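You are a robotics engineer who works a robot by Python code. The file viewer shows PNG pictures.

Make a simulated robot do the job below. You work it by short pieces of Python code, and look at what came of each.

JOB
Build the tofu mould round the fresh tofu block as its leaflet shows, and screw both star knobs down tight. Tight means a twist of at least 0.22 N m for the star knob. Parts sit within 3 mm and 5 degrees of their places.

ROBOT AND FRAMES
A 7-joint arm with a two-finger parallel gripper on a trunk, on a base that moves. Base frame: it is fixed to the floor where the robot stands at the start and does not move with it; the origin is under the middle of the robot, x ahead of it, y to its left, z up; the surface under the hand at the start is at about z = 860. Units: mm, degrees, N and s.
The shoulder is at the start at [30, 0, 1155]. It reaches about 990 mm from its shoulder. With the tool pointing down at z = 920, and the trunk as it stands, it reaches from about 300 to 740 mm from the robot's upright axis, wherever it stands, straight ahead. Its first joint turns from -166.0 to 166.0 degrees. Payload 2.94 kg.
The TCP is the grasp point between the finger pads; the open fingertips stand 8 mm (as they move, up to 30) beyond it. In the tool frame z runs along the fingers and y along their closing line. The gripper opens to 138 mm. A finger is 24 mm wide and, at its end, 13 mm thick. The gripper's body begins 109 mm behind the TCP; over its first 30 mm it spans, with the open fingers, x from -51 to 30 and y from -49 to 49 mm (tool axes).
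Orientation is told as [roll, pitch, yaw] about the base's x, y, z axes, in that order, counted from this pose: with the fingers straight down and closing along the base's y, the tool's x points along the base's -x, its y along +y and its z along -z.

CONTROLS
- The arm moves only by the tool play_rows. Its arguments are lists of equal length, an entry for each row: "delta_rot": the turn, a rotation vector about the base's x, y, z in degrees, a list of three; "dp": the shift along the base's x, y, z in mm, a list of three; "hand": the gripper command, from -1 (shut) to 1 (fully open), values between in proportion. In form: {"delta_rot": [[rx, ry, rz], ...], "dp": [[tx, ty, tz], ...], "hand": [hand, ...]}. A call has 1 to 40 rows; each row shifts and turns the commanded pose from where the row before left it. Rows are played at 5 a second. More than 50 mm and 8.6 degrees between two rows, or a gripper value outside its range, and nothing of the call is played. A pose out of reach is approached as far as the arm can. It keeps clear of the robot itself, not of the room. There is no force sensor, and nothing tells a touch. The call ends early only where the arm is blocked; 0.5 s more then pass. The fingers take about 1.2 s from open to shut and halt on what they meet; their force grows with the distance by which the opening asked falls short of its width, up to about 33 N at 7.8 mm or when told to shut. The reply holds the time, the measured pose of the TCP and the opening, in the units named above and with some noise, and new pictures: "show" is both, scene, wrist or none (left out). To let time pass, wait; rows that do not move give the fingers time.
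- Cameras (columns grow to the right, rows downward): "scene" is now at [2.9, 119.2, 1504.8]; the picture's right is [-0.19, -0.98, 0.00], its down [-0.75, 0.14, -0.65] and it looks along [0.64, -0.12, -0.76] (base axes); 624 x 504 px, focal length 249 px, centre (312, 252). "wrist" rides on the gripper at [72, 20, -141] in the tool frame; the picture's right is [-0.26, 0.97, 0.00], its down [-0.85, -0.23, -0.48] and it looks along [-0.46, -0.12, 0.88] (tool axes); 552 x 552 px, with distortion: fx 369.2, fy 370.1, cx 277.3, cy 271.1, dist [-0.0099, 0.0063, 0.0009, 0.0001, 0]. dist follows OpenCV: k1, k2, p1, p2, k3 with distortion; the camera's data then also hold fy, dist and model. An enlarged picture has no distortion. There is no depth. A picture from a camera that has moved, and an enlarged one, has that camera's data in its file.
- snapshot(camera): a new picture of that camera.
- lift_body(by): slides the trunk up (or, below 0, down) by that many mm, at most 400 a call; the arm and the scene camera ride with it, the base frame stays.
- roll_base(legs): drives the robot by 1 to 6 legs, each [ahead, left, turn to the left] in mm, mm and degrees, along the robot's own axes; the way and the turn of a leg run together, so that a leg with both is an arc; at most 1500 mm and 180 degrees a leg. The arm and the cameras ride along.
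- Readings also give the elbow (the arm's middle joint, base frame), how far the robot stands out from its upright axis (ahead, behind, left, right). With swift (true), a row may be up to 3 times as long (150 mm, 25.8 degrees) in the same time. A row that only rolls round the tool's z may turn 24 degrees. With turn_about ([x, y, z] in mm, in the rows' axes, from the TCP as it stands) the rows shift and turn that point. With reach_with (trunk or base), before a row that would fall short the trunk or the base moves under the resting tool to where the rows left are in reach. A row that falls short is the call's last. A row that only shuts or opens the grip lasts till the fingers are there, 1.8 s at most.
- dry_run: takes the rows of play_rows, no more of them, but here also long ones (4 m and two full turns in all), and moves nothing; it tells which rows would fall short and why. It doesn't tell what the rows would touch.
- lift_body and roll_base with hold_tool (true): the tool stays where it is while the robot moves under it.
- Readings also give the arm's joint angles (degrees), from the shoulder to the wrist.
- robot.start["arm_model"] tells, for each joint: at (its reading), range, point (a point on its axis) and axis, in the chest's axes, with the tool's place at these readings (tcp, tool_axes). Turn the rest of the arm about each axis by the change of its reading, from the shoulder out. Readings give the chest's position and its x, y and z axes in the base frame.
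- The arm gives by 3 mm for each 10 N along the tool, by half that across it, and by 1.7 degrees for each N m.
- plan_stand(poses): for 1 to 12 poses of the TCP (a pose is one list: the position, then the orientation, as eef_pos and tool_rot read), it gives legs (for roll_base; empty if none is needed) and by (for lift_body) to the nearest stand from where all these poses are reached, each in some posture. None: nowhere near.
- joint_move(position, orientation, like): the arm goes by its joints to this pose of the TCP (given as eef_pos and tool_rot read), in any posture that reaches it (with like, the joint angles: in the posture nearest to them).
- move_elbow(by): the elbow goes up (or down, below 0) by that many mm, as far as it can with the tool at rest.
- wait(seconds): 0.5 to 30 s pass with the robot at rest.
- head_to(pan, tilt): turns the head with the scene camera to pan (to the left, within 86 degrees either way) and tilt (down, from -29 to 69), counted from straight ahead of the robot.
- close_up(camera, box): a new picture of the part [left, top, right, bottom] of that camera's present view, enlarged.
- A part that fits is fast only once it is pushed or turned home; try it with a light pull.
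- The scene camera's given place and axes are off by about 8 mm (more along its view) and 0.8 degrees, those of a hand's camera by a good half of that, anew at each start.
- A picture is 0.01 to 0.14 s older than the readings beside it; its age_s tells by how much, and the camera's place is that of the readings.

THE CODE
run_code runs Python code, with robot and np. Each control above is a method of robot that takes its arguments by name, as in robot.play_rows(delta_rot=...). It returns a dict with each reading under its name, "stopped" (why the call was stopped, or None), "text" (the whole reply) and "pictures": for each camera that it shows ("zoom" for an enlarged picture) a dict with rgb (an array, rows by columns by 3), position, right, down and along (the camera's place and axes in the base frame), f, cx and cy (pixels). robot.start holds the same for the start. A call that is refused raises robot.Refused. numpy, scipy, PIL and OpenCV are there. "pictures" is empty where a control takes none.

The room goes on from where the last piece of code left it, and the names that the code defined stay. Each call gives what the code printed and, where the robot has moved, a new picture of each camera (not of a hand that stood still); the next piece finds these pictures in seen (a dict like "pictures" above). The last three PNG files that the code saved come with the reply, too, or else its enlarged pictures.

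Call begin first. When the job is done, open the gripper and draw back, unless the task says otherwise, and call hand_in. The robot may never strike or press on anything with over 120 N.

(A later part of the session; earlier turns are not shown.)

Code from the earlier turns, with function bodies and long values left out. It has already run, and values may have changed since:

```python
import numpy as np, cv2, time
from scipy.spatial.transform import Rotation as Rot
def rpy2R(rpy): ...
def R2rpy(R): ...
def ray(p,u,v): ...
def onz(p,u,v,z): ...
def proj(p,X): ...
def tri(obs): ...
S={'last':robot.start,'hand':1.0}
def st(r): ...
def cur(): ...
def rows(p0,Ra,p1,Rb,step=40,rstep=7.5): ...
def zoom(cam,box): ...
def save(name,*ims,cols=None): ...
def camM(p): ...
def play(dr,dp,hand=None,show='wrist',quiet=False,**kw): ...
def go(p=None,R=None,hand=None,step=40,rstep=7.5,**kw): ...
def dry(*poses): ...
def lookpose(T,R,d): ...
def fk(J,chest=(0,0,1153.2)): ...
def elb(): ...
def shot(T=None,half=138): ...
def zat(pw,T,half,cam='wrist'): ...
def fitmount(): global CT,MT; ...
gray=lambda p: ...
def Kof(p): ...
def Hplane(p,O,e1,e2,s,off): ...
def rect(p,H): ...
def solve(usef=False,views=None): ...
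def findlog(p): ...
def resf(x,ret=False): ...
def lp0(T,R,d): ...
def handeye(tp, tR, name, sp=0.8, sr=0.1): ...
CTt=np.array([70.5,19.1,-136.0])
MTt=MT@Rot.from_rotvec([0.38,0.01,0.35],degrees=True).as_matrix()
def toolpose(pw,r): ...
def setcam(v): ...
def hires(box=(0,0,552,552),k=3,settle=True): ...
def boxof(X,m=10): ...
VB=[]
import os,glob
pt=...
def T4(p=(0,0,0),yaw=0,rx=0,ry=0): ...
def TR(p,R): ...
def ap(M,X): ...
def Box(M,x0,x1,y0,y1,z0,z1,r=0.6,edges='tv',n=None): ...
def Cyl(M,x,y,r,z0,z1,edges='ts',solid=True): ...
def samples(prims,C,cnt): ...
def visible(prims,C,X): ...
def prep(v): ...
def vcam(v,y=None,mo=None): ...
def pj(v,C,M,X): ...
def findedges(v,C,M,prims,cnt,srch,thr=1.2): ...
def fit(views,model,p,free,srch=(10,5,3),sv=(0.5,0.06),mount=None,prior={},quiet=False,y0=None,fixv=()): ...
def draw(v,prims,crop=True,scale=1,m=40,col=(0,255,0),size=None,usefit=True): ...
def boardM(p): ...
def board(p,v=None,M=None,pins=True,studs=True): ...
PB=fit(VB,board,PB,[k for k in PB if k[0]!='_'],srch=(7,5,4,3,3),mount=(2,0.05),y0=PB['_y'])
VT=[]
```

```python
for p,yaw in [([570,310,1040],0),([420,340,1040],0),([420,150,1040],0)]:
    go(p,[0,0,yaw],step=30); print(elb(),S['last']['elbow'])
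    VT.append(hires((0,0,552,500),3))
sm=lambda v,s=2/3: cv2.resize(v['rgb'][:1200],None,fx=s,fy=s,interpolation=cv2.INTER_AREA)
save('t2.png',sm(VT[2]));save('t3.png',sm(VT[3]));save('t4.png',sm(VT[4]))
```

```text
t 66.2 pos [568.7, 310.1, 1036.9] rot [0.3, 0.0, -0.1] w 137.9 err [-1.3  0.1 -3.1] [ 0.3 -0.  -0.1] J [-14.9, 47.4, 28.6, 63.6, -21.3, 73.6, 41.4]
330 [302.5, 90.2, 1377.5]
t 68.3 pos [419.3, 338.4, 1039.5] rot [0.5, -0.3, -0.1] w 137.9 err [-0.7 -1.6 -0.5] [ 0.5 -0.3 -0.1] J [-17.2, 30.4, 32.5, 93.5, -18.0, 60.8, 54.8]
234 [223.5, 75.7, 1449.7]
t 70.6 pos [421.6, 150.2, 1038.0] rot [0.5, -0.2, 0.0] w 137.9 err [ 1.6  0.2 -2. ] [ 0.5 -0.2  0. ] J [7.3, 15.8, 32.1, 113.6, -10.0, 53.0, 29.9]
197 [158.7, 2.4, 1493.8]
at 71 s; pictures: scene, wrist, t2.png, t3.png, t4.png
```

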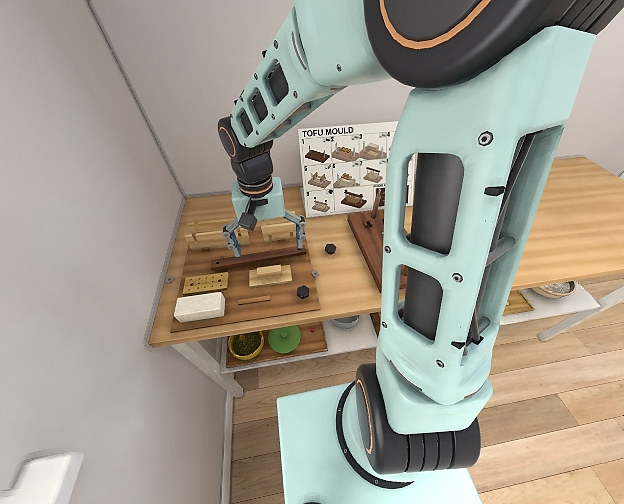

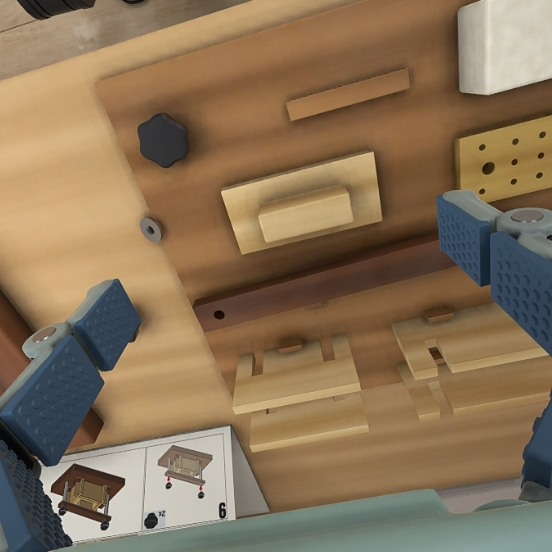

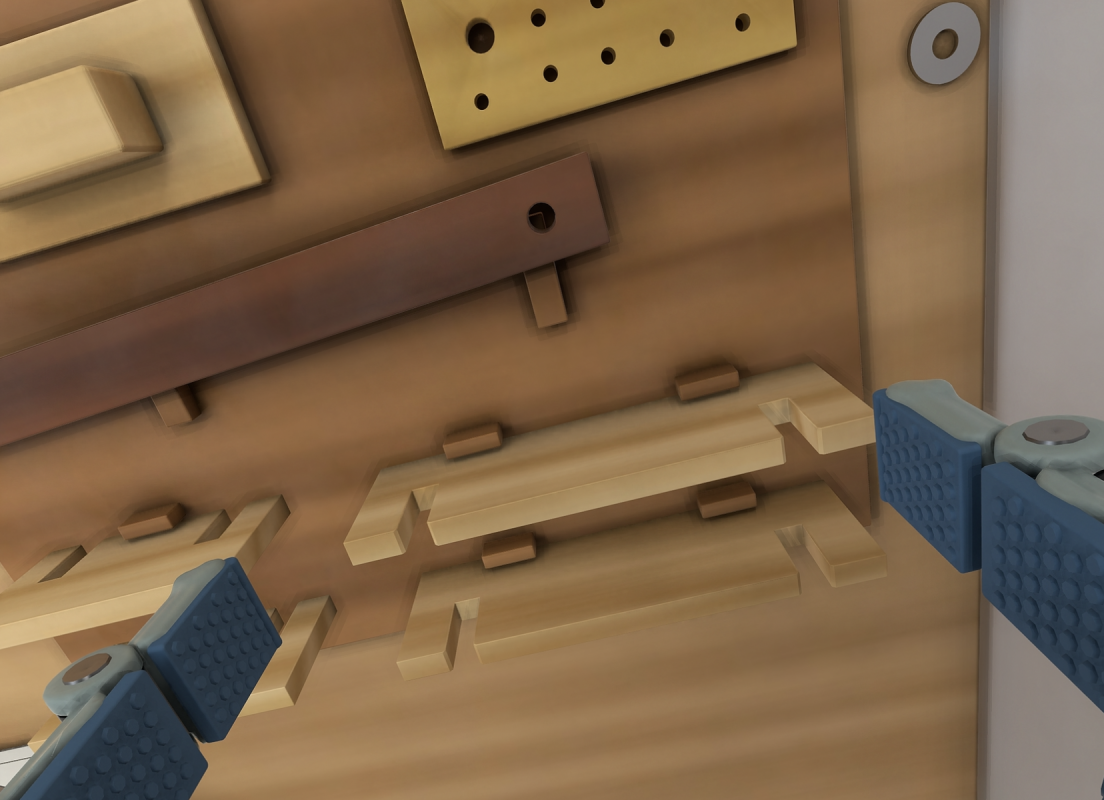

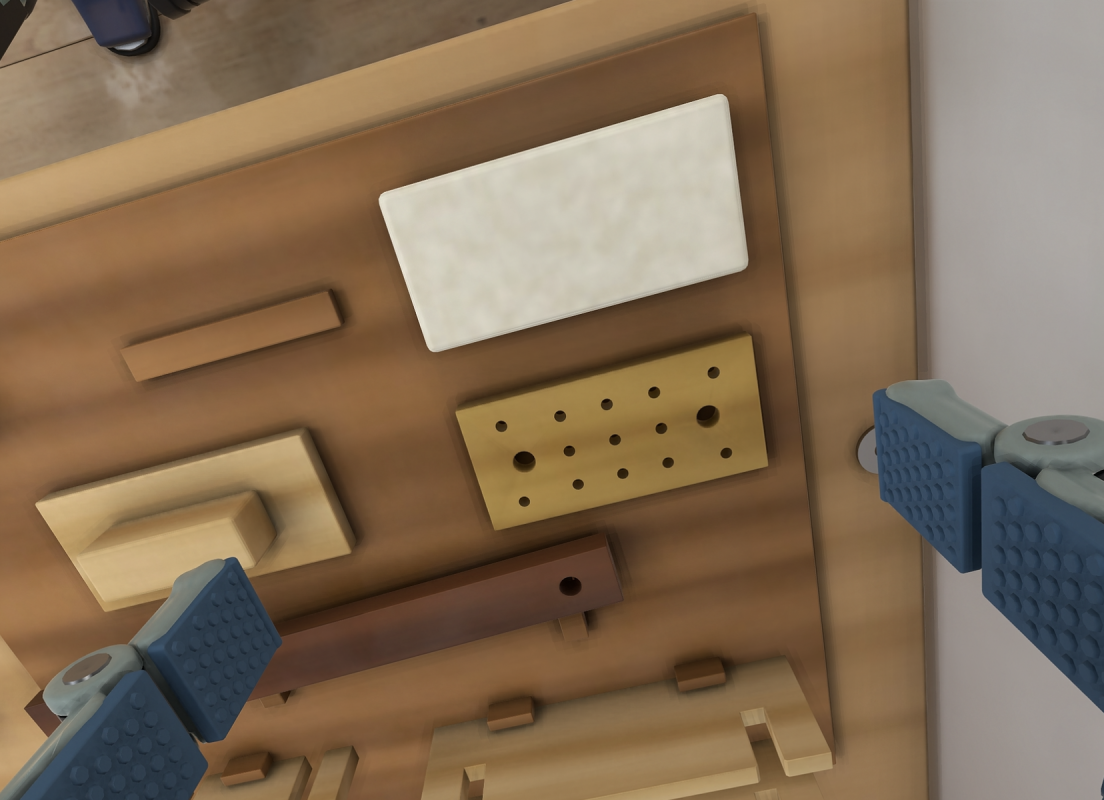

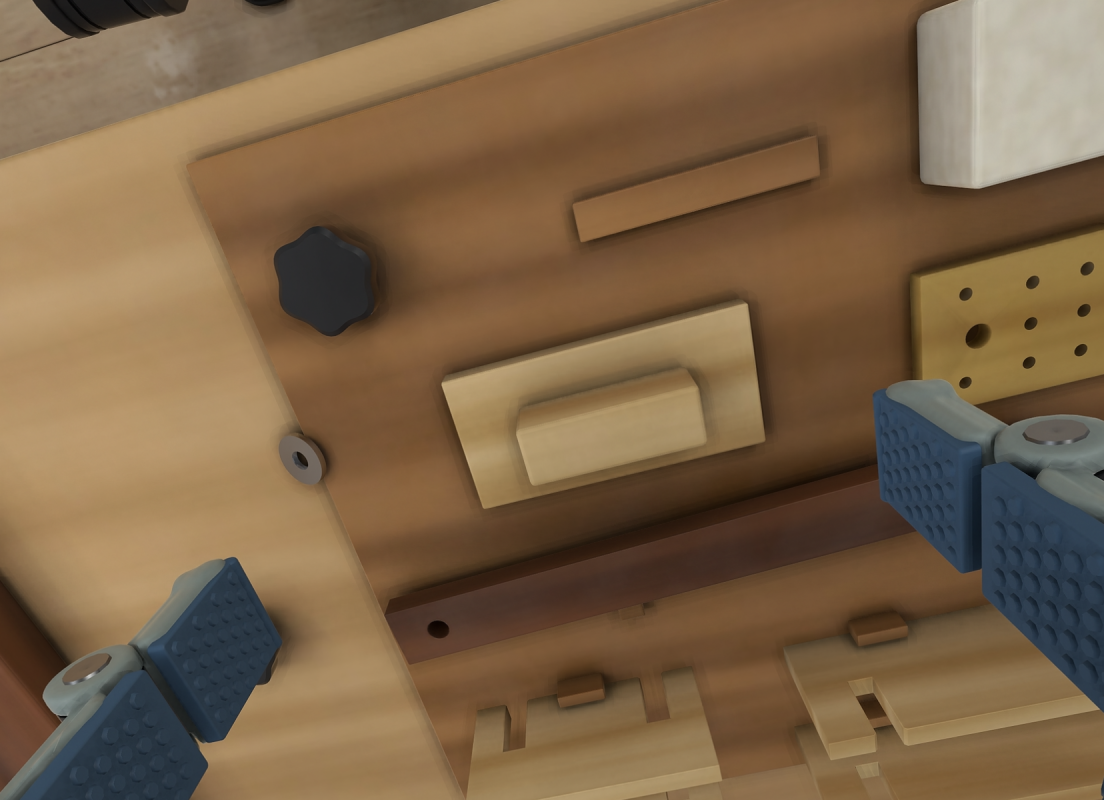

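```python
for p,yaw in [([480,150,1035],45),([450,300,1020],90),([620,220,1030],90),([600,30,1040],90),([450,-20,1040],90)]:
    go(p,[0,0,yaw],step=30); print(elb(),S['last']['elbow'])
    VT.append(hires((0,0,552,500),3))
save('t6.png',sm(VT[6]));save('t7.png',sm(VT[7]));save('t9.png',sm(VT[9]))
```

```text
t 72.7 pos [481.2, 147.9, 1035.6] rot [0.3, 0.2, 45.1] w 137.9 err [ 1.2 -2.1  0.6] [0.07 0.35 0.1 ] J [12.5, 26.7, 39.3, 102.1, -19.3, 58.4, -11.0]
259 [214.7, -19.1, 1464.6]
t 74.8 pos [451.3, 297.0, 1019.5] rot [0.2, -0.1, 90.1] w 137.9 err [ 1.3 -3.  -0.5] [0.1 0.2 0.1] J [-1.4, 37.6, 48.1, 93.9, -30.5, 62.7, -32.1]
294 [268.2, 29.3, 1425.3]
t 77.1 pos [620.0, 218.8, 1028.5] rot [0.4, -0.3, 90.0] w 137.9 err [-0.  -1.2 -1.5] [0.3 0.4 0. ] J [-0.1, 53.3, 42.3, 60.5, -33.0, 77.4, -53.1]
381 [334.6, 25.4, 1350.1]
t 79.4 pos [598.6, 31.0, 1039.5] rot [0.1, -0.3, 89.9] w 137.9 err [-1.4  1.  -0.5] [ 0.3  0.1 -0.1] J [25.1, 43.6, 46.3, 78.8, -31.4, 70.9, -66.6]
365 [280.5, -88.3, 1400.4]
t 81.6 pos [448.2, -21.9, 1041.2] rot [-0.1, -0.1, 90.0] w 137.9 err [-1.8 -1.9  1.2] [ 0.1 -0.1 -0. ] J [48.2, 21.0, 53.6, 113.2, -20.1, 55.7, -74.9]
259 [150.9, -89.7, 1484.6]
at 82 s; pictures: scene, wrist, t6.png, t7.png, t9.png
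```

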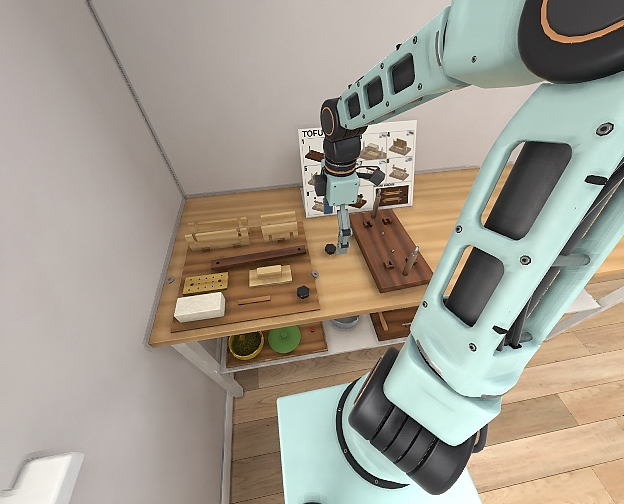

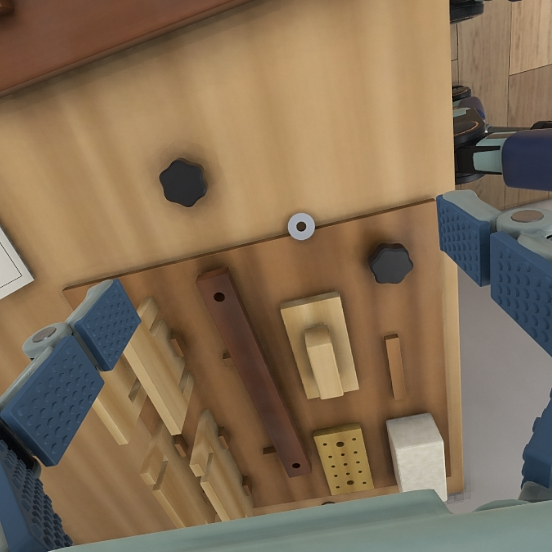

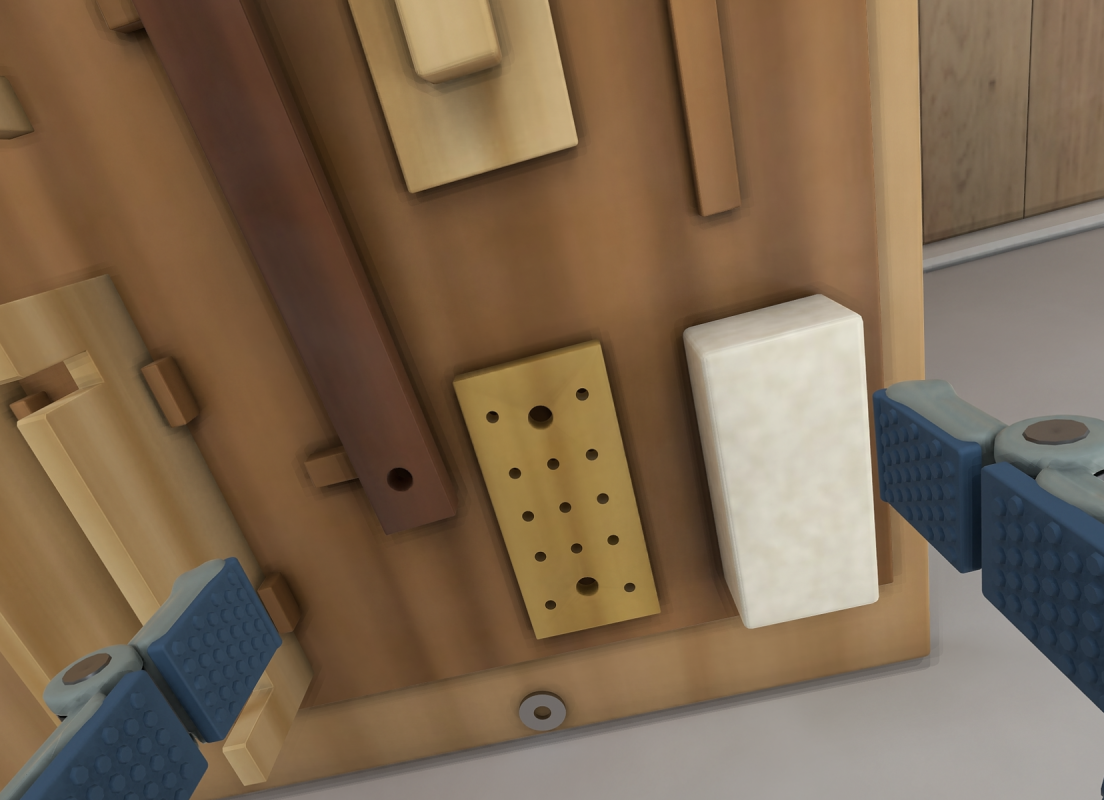

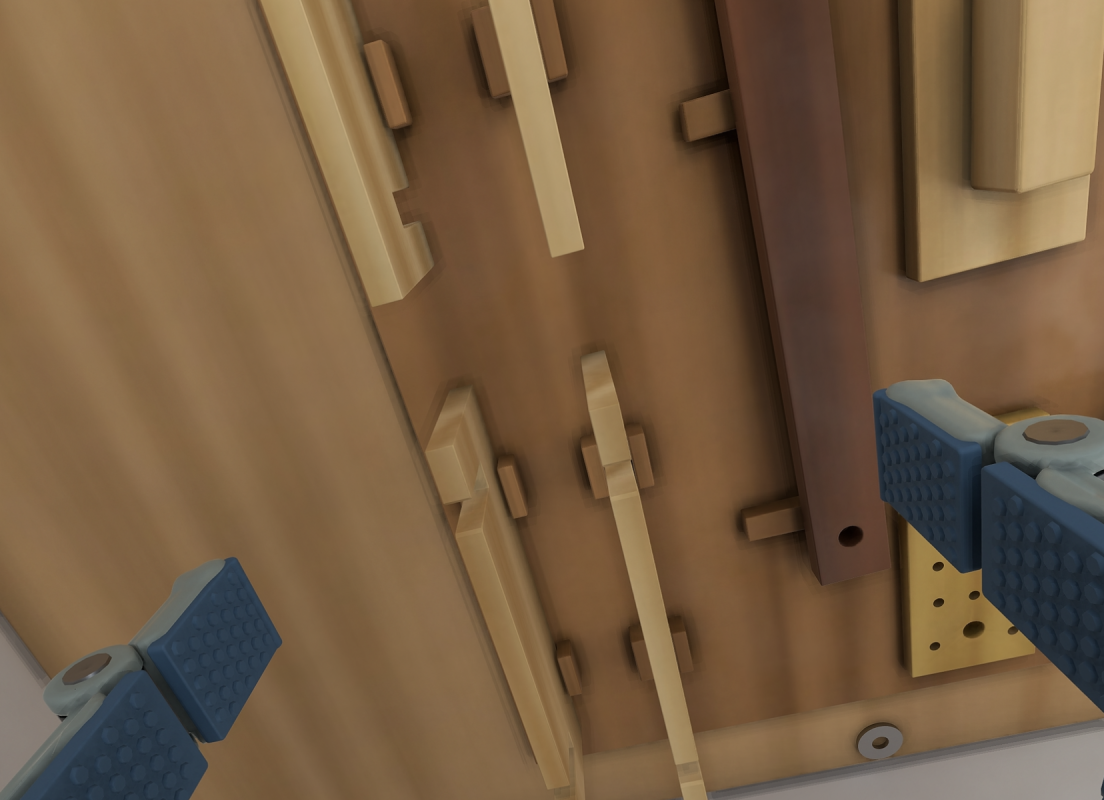

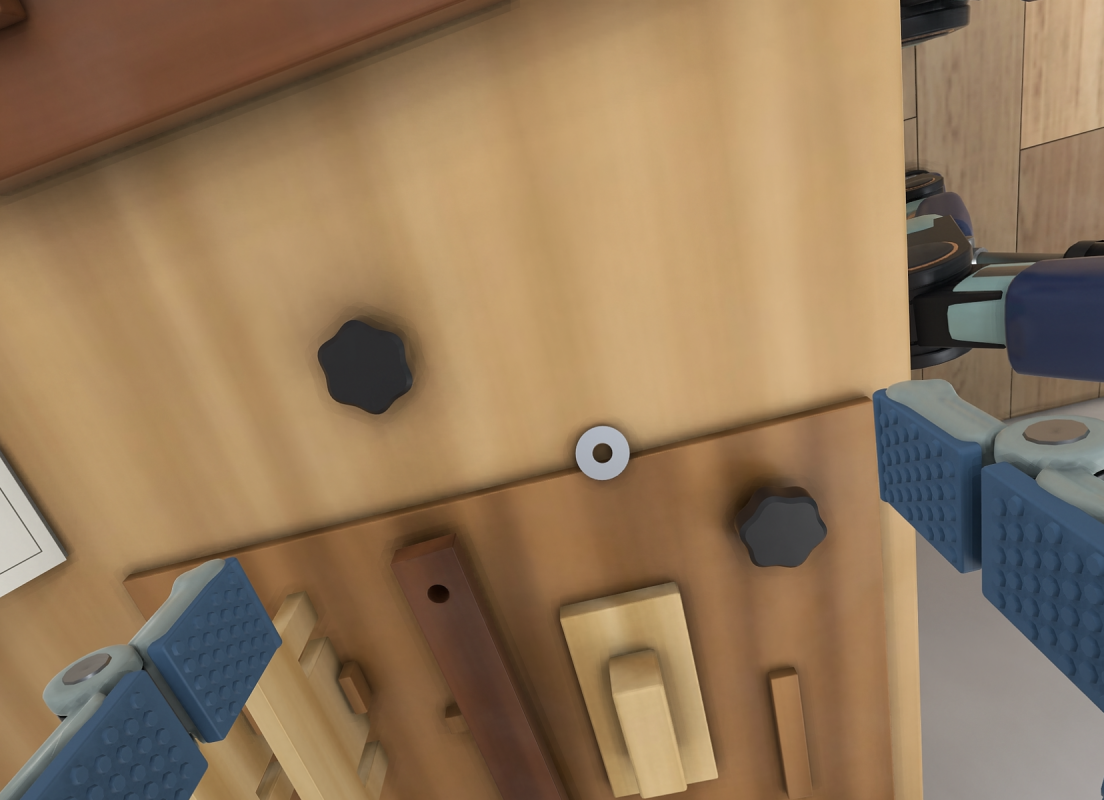

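```python
def trs(o):
    return tri([(VT[i],uv[0]*(1 if i==1 else 1.5)+(0 if i==1 else .25),uv[1]*(1 if i==1 else 1.5)+(0 if i==1 else .25)) for i,uv in o.items()])
pt={
'plHoleR':{2:(481,36),3:(524,461),4:(978,336),6:(540,417)},
'plHoleL':{3:(707,416),6:(587,586),7:(973,629)},
'plFR':{2:(445,149),3:(494,530),6:(454,381)},
'plFL':{2:(797,46),3:(768,466),6:(537,639)},
'tofuNL':{3:(728,93),6:(880,602)},'tofuFL':{3:(749,268),6:(747,630)},'tofuFR':{3:(430,353),4:(975,188),6:(700,355)},'tofuNR':{3:(378,194),6:(864,317)},
'lidFR':{0:(783,215),1:(583,339),4:(483,508),9:(560,609)},'lidFL':{1:(1067,201),4:(765,441),6:(412,193),7:(921,281)},'lidNL':{4:(748,303),6:(578,144),7:(1086,240)},
'hFR':{1:(648,233),4:(532,486),9:(611,692)},'hFL':{1:(955,135),4:(707,442),7:(1018,192)},'hNL':{1:(931,15),4:(697,386),7:(1094,170)},
'barHR':{0:(721,359),1:(511,568),4:(438,629),9:(438,593)},'barHL':{1:(1491,250),2:(541,216),3:(570,586),6:(400,479),7:(851,536)},
'barFL':{1:(1582,288),2:(608,243),3:(623,600),6:(386,534),7:(821,585)},
'ew1FL':{1:(997,809),7:(553,257)},'ew1FR':{1:(567,908),0:(762,572)},'ew2FL':{1:(1031,979),7:(373,306)},'ew2FR':{1:(636,1063),0:(776,672)},'ew1botL':{1:(960,680),4:(692,668)},
'lw1FR':{1:(1186,765),2:(353,565),4:(833,758)},'lw1FL':{3:(833,767),6:(247,785)},'lw2FR':{1:(1207,942),2:(404,679)},'lw1botR':{1:(1114,639),2:(382,469),4:(783,648),6:(105,275)},
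'knob1':{0:(489,406),1:(172,641),9:(365,367)},'knob2':{4:(323,282),9:(783,532)},
'w1':{0:(585,162),1:(263,256),4:(301,459),9:(602,452)},'w2':{2:(945,44),6:(542,712),7:(880,742)},
'trayNR':{4:(188,163),9:(872,401)},'trayNL':{3:(756,14),6:(892,583)},'stick':{3:(136,381),4:(582,242),9:(770,677)},
'rest':{1:(1416,422),2:(538,328),6:(306,461),7:(749,541)},
}
for k,o in pt.items(): print(k,*trs(o))
for v,uv in [(2,(985,300)),(2,(978,700)),(3,(912,200)),(6,(900,663)),(6,(300,787)),(6,(929,500))]: print(onz(VT[v],uv[0]*1.5,uv[1]*1.5,860))
for v,uv in [(2,(997,300)),(2,(990,700)),(3,(922,200)),(6,(900,672)),(6,(300,797))]: print(onz(VT[v],uv[0]*1.5,uv[1]*1.5,860))
```

```text
plHoleR [460.4  315.49 876.74] [0.64, 0.75, 0.79, 0.64]
plHoleL [461.79 394.98 876.76] [0.23, 0.33, 0.11]
plFR [488.72 292.53 875.72] [0.72, 0.6, 0.25]
plFL [491.57 417.07 876.2 ] [0.41, 0.39, 0.17]
tofuNL [348.12 415.25 908.32] [0.16, 0.16]
tofuFL [401.23 413.9  908.61] [0.0, 0.0]
tofuFR [399.21 298.89 909.02] [0.32, 0.86, 0.92]
tofuNR [345.76 300.36 908.83] [0.21, 0.21]
lidFR [478.9  102.11 873.52] [1.33, 0.17, 1.25, 2.25]
lidFL [480.58 226.93 879.3 ] [0.97, 0.77, 0.5, 0.81]
lidNL [422.3  228.09 879.55] [1.03, 0.59, 0.45]
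hFR [461.54 130.84 906.4 ] [0.06, 0.58, 0.59]
hFL [461.83 200.07 908.1 ] [0.63, 0.51, 1.1]
hNL [439.52 200.03 908.29] [0.57, 0.75, 1.24]
barHR [526.11  66.15 890.61] [0.28, 0.3, 0.2, 0.65]
barHL [517.97 319.85 891.47] [0.64, 0.53, 0.35, 0.42, 0.45]
barFL [532.44 340.93 891.11] [1.0, 0.39, 0.5, 0.31, 0.43]
ew1FL [607.23 175.1  938.71] [0.57, 0.57]
ew1FR [605.55  60.25 938.  ] [0.1, 0.1]
ew2FL [662.12 173.76 938.28] [0.32, 0.32]
ew2FR [660.57  59.12 937.34] [0.22, 0.22]
ew1botL [600.65 176.09 866.34] [0.13, 0.13]
lw1FR [608.16 223.65 937.84] [0.46, 0.61, 1.04]
lw1FL [611.5  412.29 937.49] [0.1, 0.1]
lw2FR [662.61 222.22 938.52] [0.34, 0.34]
lw1botR [599.72 223.05 868.1 ] [0.26, 0.63, 0.33, 1.15]
knob1 [521.15 -37.46 882.21] [0.66, 0.4, 0.81]
knob2 [369.87  77.85 890.01] [0.24, 0.24]
w1 [438.58  29.54 866.13] [0.4, 0.66, 0.44, 0.64]
w2 [504.57 472.02 861.6 ] [0.52, 0.22, 0.61]
trayNR [319.14  38.85 864.76] [0.29, 0.29]
trayNL [327.89 437.51 867.35] [0.12, 0.12]
stick [383.73 171.58 873.64] [0.83, 1.47, 0.93]
rest [556.27 308.37 883.39] [2.27, 0.29, 3.79, 6.12]
[599.66 486.64 860.  ]
[817.17 482.16 860.  ]
[403.02 489.53 860.  ]
[324.27 491.86 860.  ]
[647.86 487.89 860.  ]
[307.05 403.41 860.  ]
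[601.   491.42 860.  ]
[819.01 488.51 860.  ]
[404.08 493.31 860.  ]
[324.58 497.64 860.  ]
[651.11 494.93 860.  ]
at 82 s; pictures: none, as the robot has not moved
```

```python
def poseM(p,n): return T4((p[n+'x'],p[n+'y'],p[n+'z']),p[n+'a'],p.get(n+'rx',0),p.get(n+'ry',0))
def m_plate(p,M):
    P=[Box(M,-p['pL'],p['pL'],-p['pW'],p['pW'],0,p['pH'],r=0.3)]
    for s in(-1,1):
        P+=[Cyl(M,s*p['pD'],0,p['pR'],0,p['pH'],'t',False)]
        for t in(-1,1): P+=[Cyl(M,s*p['pA'],t*p['pB'],p['pr'],0,p['pH'],'t',False)]
    for s in(-1,0,1):
        for t in(-1,0,1): P+=[Cyl(M,s*p['pC'],t*p['pB'],p['pr'],0,p['pH'],'t',False)]
    return P
def m_tofu(p,M,e='tv'): return [Box(M,-p['tL'],p['tL'],-p['tW'],p['tW'],0,p['tH'],r=2.5,edges=e)]
def m_lid(p,M,e='tv'): return [Box(M,-p['lL'],p['lL'],-p['lW'],p['lW'],0,p['lH'],r=0.8,edges=e),Box(M,-p['hL'],p['hL'],-p['hW'],p['hW'],p['lH'],p['hH'],r=2)]
def m_bar(p,M,e='tv'): return [Box(M,-p['rL'],p['rL'],-p['rW'],p['rW'],0,p['rH'],r=0.3,edges=e)]+[Cyl(M,s*p['rD'],0,p['rR'],0,p['rH'],'t',False) for s in(-1,1)]
def m_lw(p,M,e='tv'):
    t=p['wT'];P=[Box(M,-p['wL'],p['wL'],-t,t,0,p['wS'],r=0.1,edges=e.replace('t','')),Box(M,-p['w0'],p['w0'],-t,t,p['wS'],p['wH'],r=0.1,edges='t')]
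    for s in(-1,1): P+=[Box(M,s*p['w1'],s*p['wL'],-t,t,p['wS'],p['wH'],r=0.1,edges='t')]
    return P
def m_ew(p,M,e='v'):
    t=p['eT'];P=[Box(M,-p['eL'],p['eL'],-t,t,p['eS'],p['eH'],r=0.1,edges='tv'),Box(M,-p['e0'],p['e0'],-t,t,0,p['eS'],r=0.1,edges=e)]
    for s in(-1,1): P+=[Box(M,s*p['e1'],s*p['eL'],-t,t,0,p['eS'],r=0.1,edges=e)]
    return P
PT=dict(pL=62.3,pW=29.3,pH=10,pD=40,pR=4.5,pA=46,pB=17,pC=20,pr=2.4,tL=58,tW=27,tH=43,lL=62.4,lW=29.2,lH=12,hL=35.5,hW=12,hH=42,rL=148,rW=14,rH=14,rD=127,rR=4.7,
 wT=5,wL=94.5,wS=36,w0=61,w1=77,wH=72,eT=5,eL=57.5,eS=36,eH=72,e0=30,e1=42)
for n,(x,y,z,a) in dict(pl=(461.1,355.2,866.5,89),to=(373.6,357.1,866.5,89),li=(450.6,165.3,866.5,89.3),ba=(522,193,877,91.8),L1=(604.8,318,866.3,89),L2=(659.3,316.7,866.3,89),E1=(601.4,117.7,866.3,89),E2=(656.3,116.5,866.3,89)).items():
    PT.update({n+'x':x,n+'y':y,n+'z':z,n+'a':a})
FN=dict(pl=m_plate,to=m_tofu,li=m_lid,ba=m_bar,L1=m_lw,L2=m_lw,E1=m_ew,E2=m_ew)
def tray(p,v=None,names=None): return sum([FN[n](p,poseM(p,n)) for n in (names or FN)],[])
t0=time.time()
fr=[n+k for n in FN for k in 'xya']+['pH','tH','lH','hH','rH','wH','eH']
PT=fit(VT,tray,PT,fr,srch=(14,9),prior={k:3 for k in PT})
fr=[k for k in PT if k[0]!='_' and k not in('wS',) and not(k[-1]=='z' and k!='baz')]
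PT=fit(VT,tray,PT,fr,srch=(9,6,4,3),y0=PT['_y'],prior={k:3 for k in PT})
print(time.time()-t0,PT['_y'])
save('f.png',draw(VT[1],tray(PT),size=1300))
save('g.png',draw(VT[6],tray(PT),size=1300))
```

```text
plx=460.63(0.19) ply=355.24(0.18) pla=88.85(0.04) tox=373.77(0.19) toy=356.82(0.18) toa=88.95(0.05) lix=450.31(0.18) liy=165.17(0.17) lia=88.87(0.04) bax=522.10(0.18) bay=192.81(0.18) baa=91.83(0.03) L1x=605.04(0.19) L1y=316.86(0.19) L1a=88.89(0.03) L2x=659.89(0.19) L2y=315.82(0.19) L2a=88.88(0.03) E1x=601.21(0.18) E1y=117.42(0.18) E1a=88.90(0.04) E2x=656.06(0.19) E2y=116.49(0.18) E2a=88.90(0.04) pH=11.26(0.19) tH=43.39(0.20) lH=13.67(0.18) hH=43.20(0.19) rH=14.88(0.18) wH=71.71(0.18) eH=71.68(0.18) | n 11724 medres 0.68 inl 0.67
pL=61.97(0.07) pW=28.93(0.04) pH=11.32(0.34) pD=40.02(0.06) pR=4.82(0.03) pA=45.05(0.08) pB=16.01(0.03) pC=20.01(0.03) pr=2.38(0.01) tL=57.92(0.08) tW=26.94(0.04) tH=43.25(0.33) lL=62.52(0.07) lW=29.51(0.04) lH=12.99(0.34) hL=34.95(0.05) hW=11.97(0.03) hH=43.36(0.31) rL=147.90(0.15) rW=14.92(0.03) rH=14.79(2.13) rD=127.05(0.13) rR=4.92(0.03) wT=5.00(0.02) wL=94.88(0.10) w0=63.09(0.12) w1=75.63(0.11) wH=71.31(0.29) eT=4.94(0.02) eL=57.92(0.06) eS=36.00(3.00) eH=71.29(0.29) e0=30.28(0.05) e1=41.72(0.06) plx=460.86(0.19) ply=355.17(0.27) pla=88.91(0.03) tox=373.83(0.20) toy=356.86(0.28) toa=88.93(0.04) lix=450.24(0.17) liy=165.25(0.17) lia=88.92(0.03) bax=521.84(0.19) bay=192.92(0.18) baz=876.91(2.13) baa=91.82(0.02) L1x=605.23(0.23) L1y=317.37(0.25) L1a=88.91(0.03) L2x=660.20(0.27) L2y=316.32(0.26) L2a=88.90(0.03) E1x=601.47(0.22) E1y=117.33(0.18) E1a=88.94(0.03) E2x=656.46(0.26) E2y=116.26(0.18) E2a=88.93(0.04) | n 11217 medres 0.21 inl 0.93
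55.370105504989624 [[-0.53 -0.16  0.52  0.02  0.01 -0.02]
 [-0.19 -0.54 -0.16  0.01  0.05  0.  ]
 [-0.38 -0.24  0.11 -0.04  0.03  0.02]
 [ 0.29  0.11 -0.58  0.02 -0.03  0.02]
 [ 0.22 -0.66  0.09 -0.01  0.01  0.  ]
 [-0.2   0.08  0.2  -0.04 -0.   -0.03]
 [-0.25  0.58 -0.48  0.02  0.02  0.  ]
 [-0.01  0.4   0.11  0.03  0.08 -0.02]
 [ 0.52  0.47  0.25  0.07 -0.01 -0.  ]
 [ 0.51 -0.07 -0.03  0.05  0.01 -0.06]]
at 82 s; pictures: f.png, g.png
```

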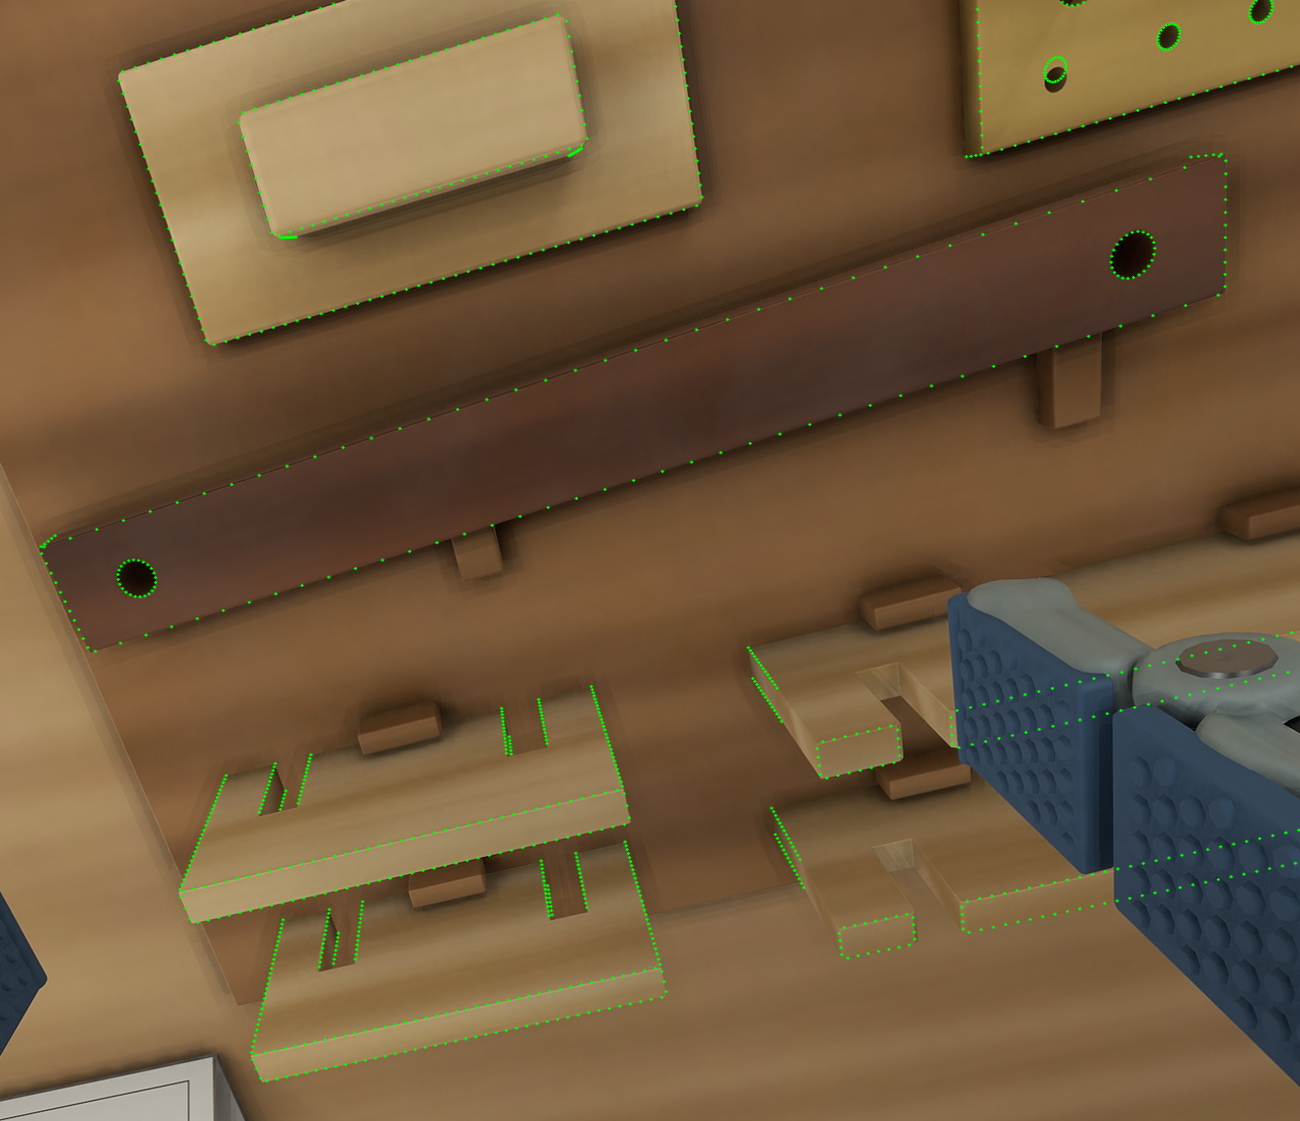

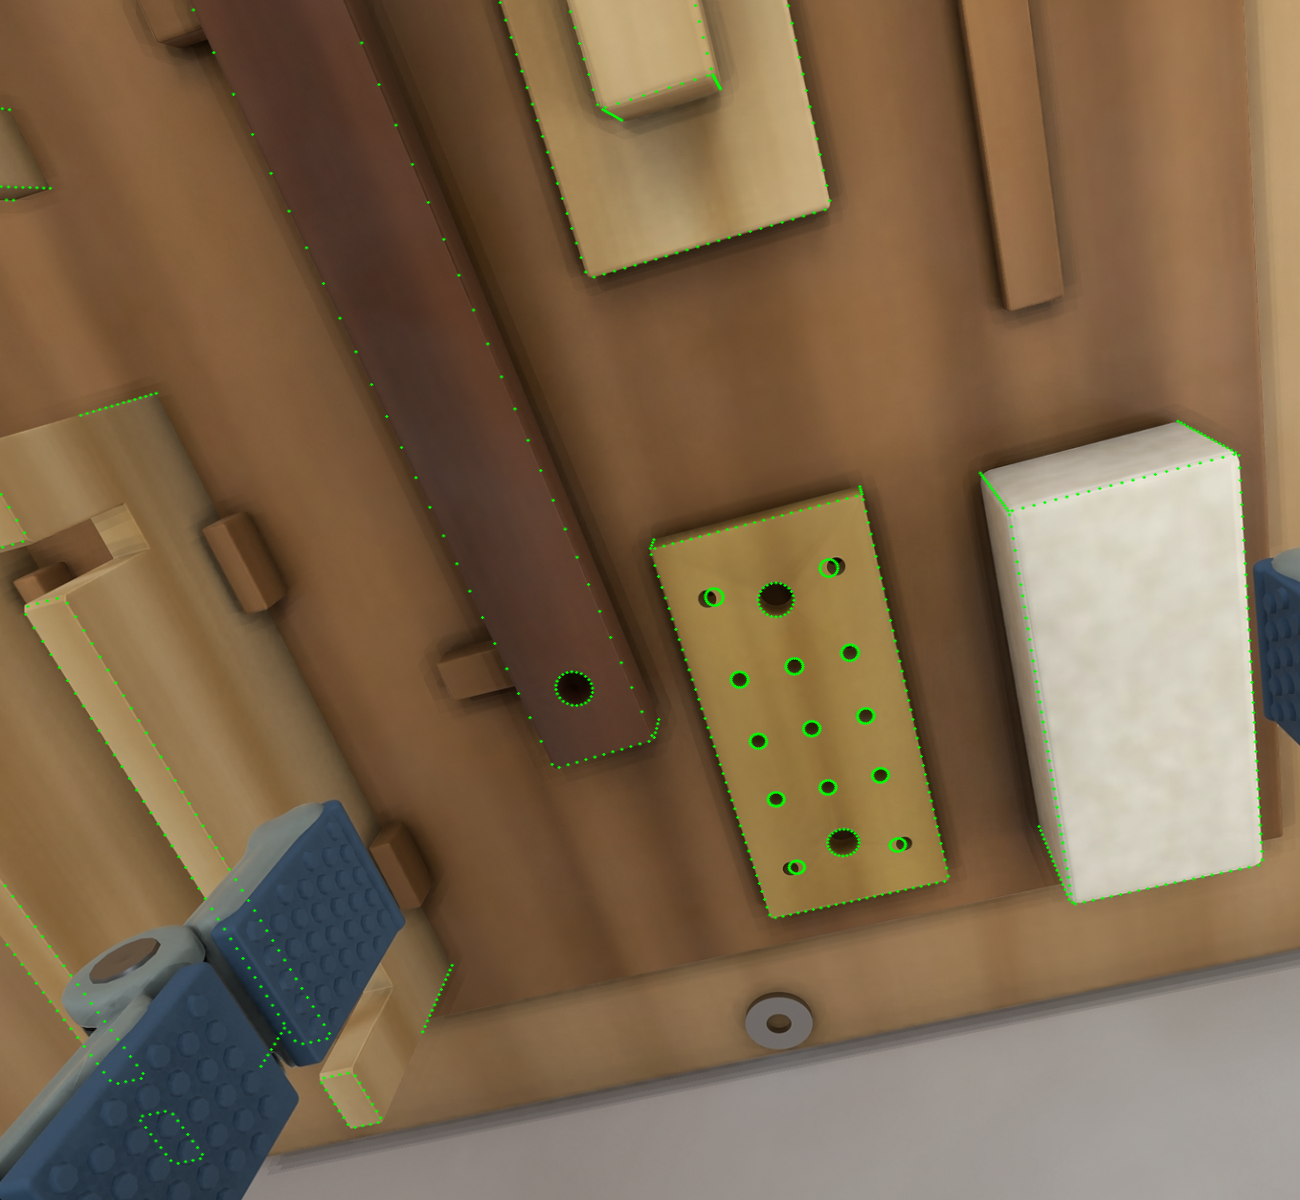

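```python
def h_of(w): return float(np.clip(w/138*2-1,-1,1))
def grip(w,n=1,**kw):
    return play([[0,0,0]]*n,[[0,0,0]]*n,h_of(w),**kw)
go([480,-20,1040],[0,0,90],step=30)
VG=[hires((0,150,552,552),3)]
for w in (100,75,58,40,25,10,0):
    grip(w); VG.append(hires((100,120,552,420),3) if w<80 else hires((0,150,552,552),3)); print(w,VG[-1]['w'])
save('g.png',*[cv2.resize(v['rgb'],None,fx=.5,fy=.5,interpolation=cv2.INTER_AREA) for v in VG[2:]],cols=2)
```

```text
t 82.9 pos [478.1, -21.8, 1039.0] rot [0.4, -0.3, 90.0] w 137.9 err [-1.9 -1.8 -1. ] [0.3 0.4 0. ] J [44.6, 26.6, 52.4, 107.0, -24.1, 58.8, -72.1]
t 84.1 pos [477.9, -21.5, 1039.2] rot [0.3, -0.3, 90.1] w 100.1 err [-2.1 -1.5 -0.8] [0.3 0.3 0.1] J [44.6, 26.4, 52.5, 107.1, -24.1, 58.6, -72.0]
100 100.1
t 85.7 pos [477.9, -21.5, 1039.2] rot [0.3, -0.3, 90.1] w 74.8 err [-2.1 -1.5 -0.8] [0.3 0.3 0.1] J [44.6, 26.4, 52.5, 107.1, -24.1, 58.6, -72.0]
75 74.8
t 86.7 pos [477.9, -21.5, 1039.2] rot [0.3, -0.3, 90.1] w 58.0 err [-2.1 -1.5 -0.8] [0.3 0.3 0.1] J [44.6, 26.4, 52.5, 107.1, -24.1, 58.6, -72.0]
58 58.0
t 87.8 pos [477.9, -21.5, 1039.2] rot [0.3, -0.3, 90.1] w 40.2 err [-2.1 -1.5 -0.8] [0.3 0.3 0.1] J [44.6, 26.4, 52.5, 107.1, -24.1, 58.6, -72.0]
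40 40.2
t 88.9 pos [477.9, -21.5, 1039.2] rot [0.3, -0.3, 90.1] w 25.3 err [-2.1 -1.5 -0.8] [0.3 0.3 0.1] J [44.6, 26.4, 52.5, 107.1, -24.1, 58.6, -72.0]
25 24.8
t 90.0 pos [477.9, -21.5, 1039.2] rot [0.3, -0.3, 90.1] w 10.3 err [-2.1 -1.5 -0.8] [0.3 0.3 0.1] J [44.6, 26.4, 52.5, 107.1, -24.1, 58.6, -72.0]
10 10.3
t 91.1 pos [477.9, -21.5, 1039.2] rot [0.3, -0.3, 90.1] w 0.3 err [-2.1 -1.5 -0.8] [0.3 0.3 0.1] J [44.6, 26.4, 52.5, 107.1, -24.1, 58.6, -72.0]
0 0.3
at 92 s; pictures: scene, wrist, g.png
```

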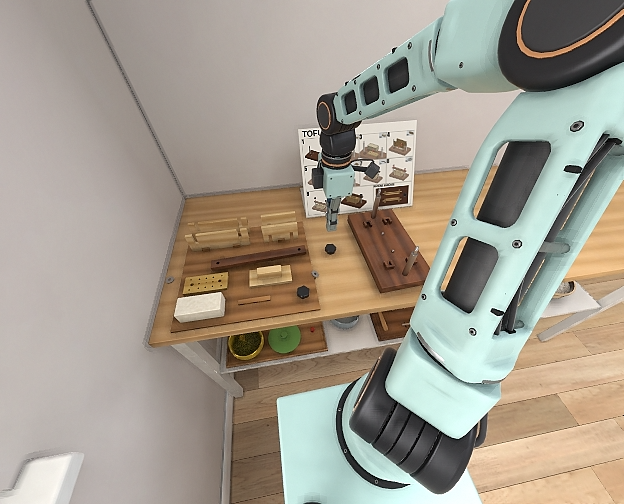

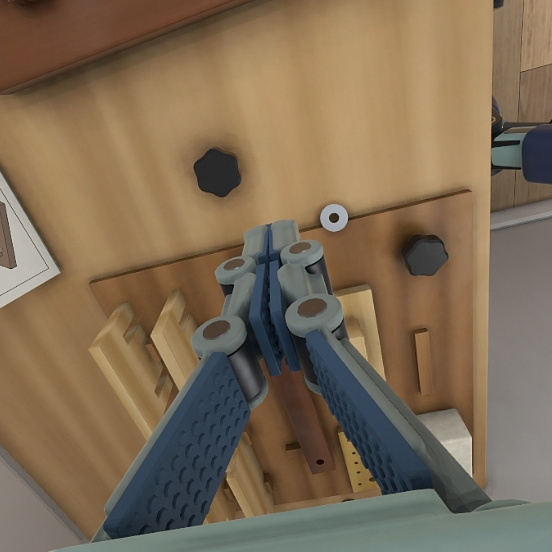

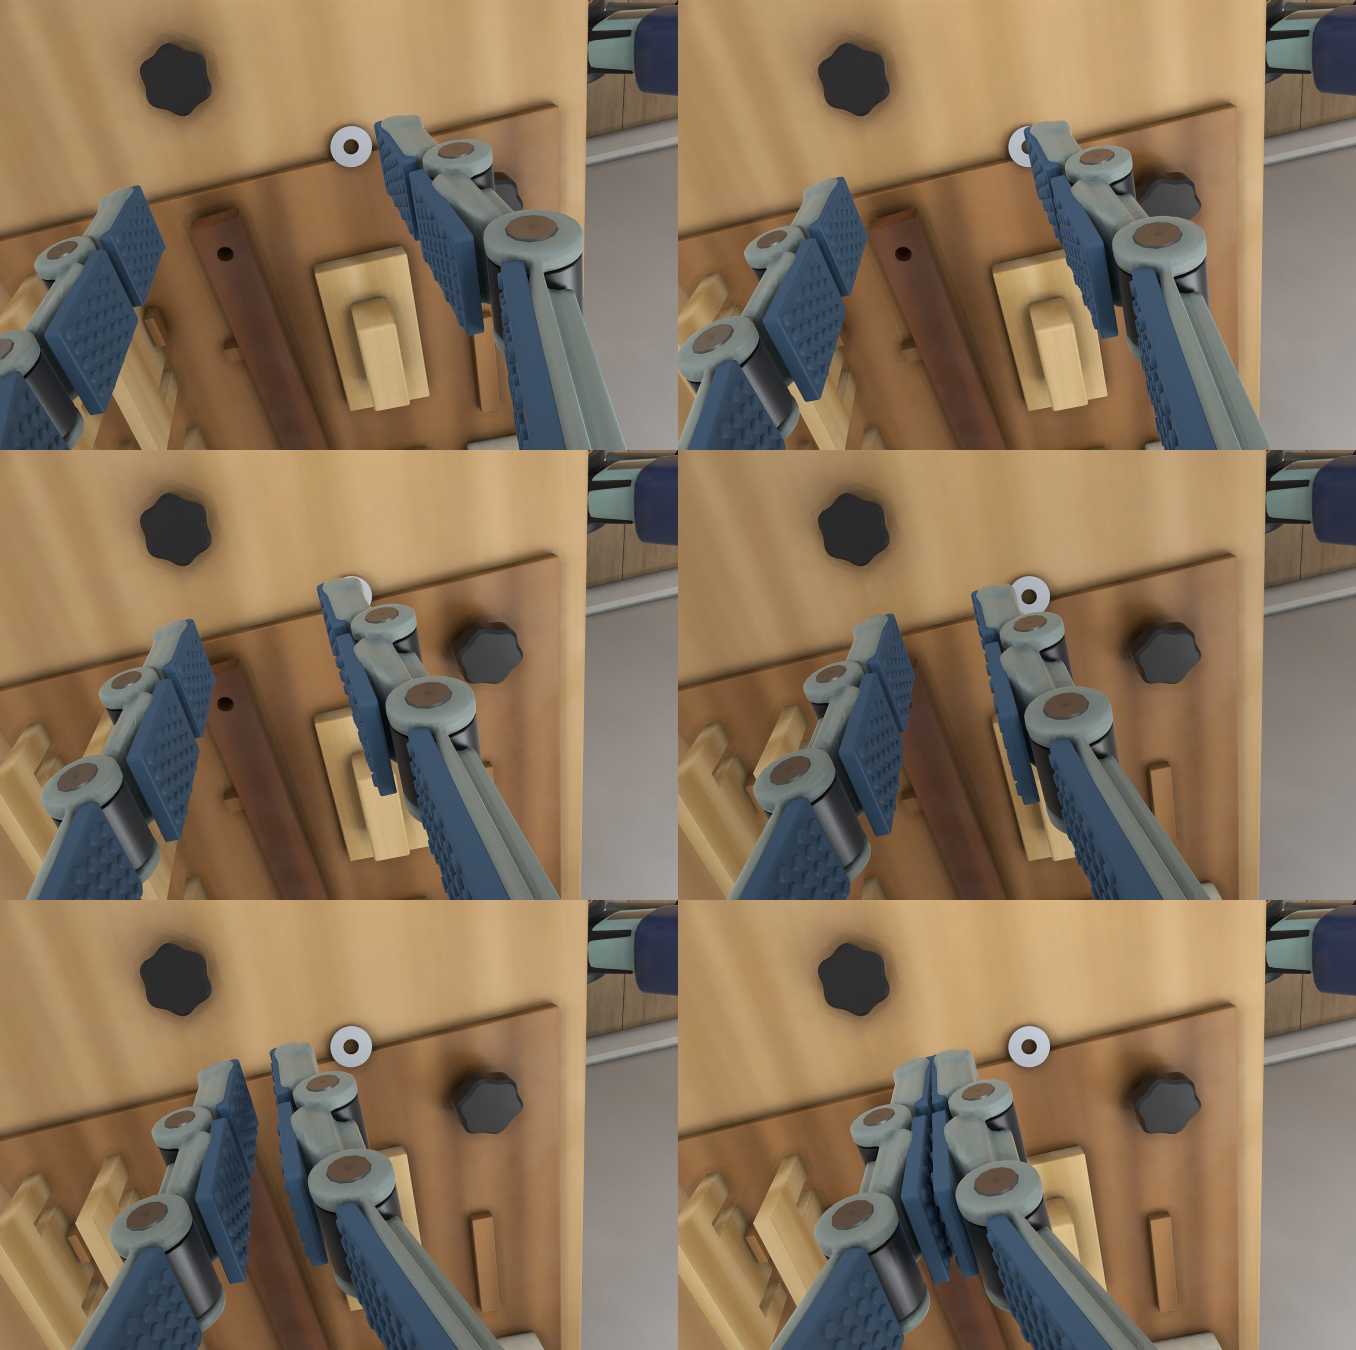

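```python
def tray_(v,u,vv):
    d=MTt@np.array([(u-v['cx'])/v['f'],(vv-v['cy'])/v['f'],1]); return CTt,d
def onax(v,u,vv,ax,val):
    o,d=tray_(v,u,vv); return o+d*(val-o[ax])/d[ax]
v=VB[1]
for nme,uv,y in [('Ln',(355,836),-69.7),('Lf',(424,966),-69.7),('Rn',(1309,590),69.7),('Rf',(1320,751),69.7),('Lbf',(335,1112),-69.7),('Rbf',(1443,860),69.7)]:
    print(nme,onax(v,*uv,1,y))
pp={2:[(141,185),(166,247),(374,123)],3:[(846-678,177),(868-678,238),(1024-678,128)],4:[(194,619-450),(215,680-450),(317,586-450)],5:[(894-678,614-450),(916-678,675-450),(972-678,592-450)],6:[(238,1059-900),(258,1120-900),(270,1049-900)]}
for i,l in pp.items():
    v=VG[i]; w=v['w']
    print(w,onax(v,l[0][0]*2,l[0][1]*2,0,11),onax(v,l[1][0]*2,l[1][1]*2,0,-11),onax(v,l[2][0]*2,l[2][1]*2,0,11),'|',onax(v,l[0][0]*2,l[0][1]*2,1,-w/2-.7),onax(v,l[1][0]*2,l[1][1]*2,1,-w/2-.7))
grip(58)
zs=zoom('scene',[290,160,394,244]); 
save('g.png',cv2.resize(VG[7]['rgb'][250:600,350:700],None,fx=1.5,fy=1.5),cv2.resize(VG[5]['rgb'][230:580,330:680],None,fx=1.5,fy=1.5),zs)
```

```text
Ln [ 12.18 -69.7    7.07]
Lf [-11.74 -69.7    6.45]
Rn [11.34 69.7   9.22]
Rf [-13.6   69.7    9.72]
Lbf [-10.3  -69.7  -27.41]
Rbf [-10.33  69.7  -26.77]
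74.8 [ 11.   -39.08  29.76] [-11.   -37.88  25.49] [11.   37.89 30.34] | [ 12.01 -38.1   26.95] [-11.31 -38.1   26.11]
58.0 [ 11.   -29.88  30.58] [-11.   -29.62  27.73] [11.   29.34 32.47] | [ 11.22 -29.7   29.97] [-11.13 -29.7   27.99]
40.2 [ 11.   -21.08  31.65] [-11.   -20.84  29.06] [11.   19.94 32.15] | [ 11.42 -20.8   30.46] [-10.91 -20.8   28.87]
24.8 [ 11.   -13.52  30.91] [-11.   -12.69  28.53] [11.   12.44 32.22] | [ 11.77 -13.1   28.74] [-12.06 -13.1   30.68]
10.3 [11.   -6.09 30.18] [-11.    -5.7   28.56] [11.    4.51 31.61] | [11.58 -5.85 28.57] [-11.5   -5.85  29.57]
t 92.6 pos [477.9, -21.5, 1039.2] rot [0.3, -0.3, 90.1] w 58.0 err [-2.1 -1.5 -0.8] [0.3 0.3 0.1] J [44.6, 26.4, 52.5, 107.1, -24.1, 58.6, -72.0]
at 93 s; pictures: scene, wrist, g.png
```

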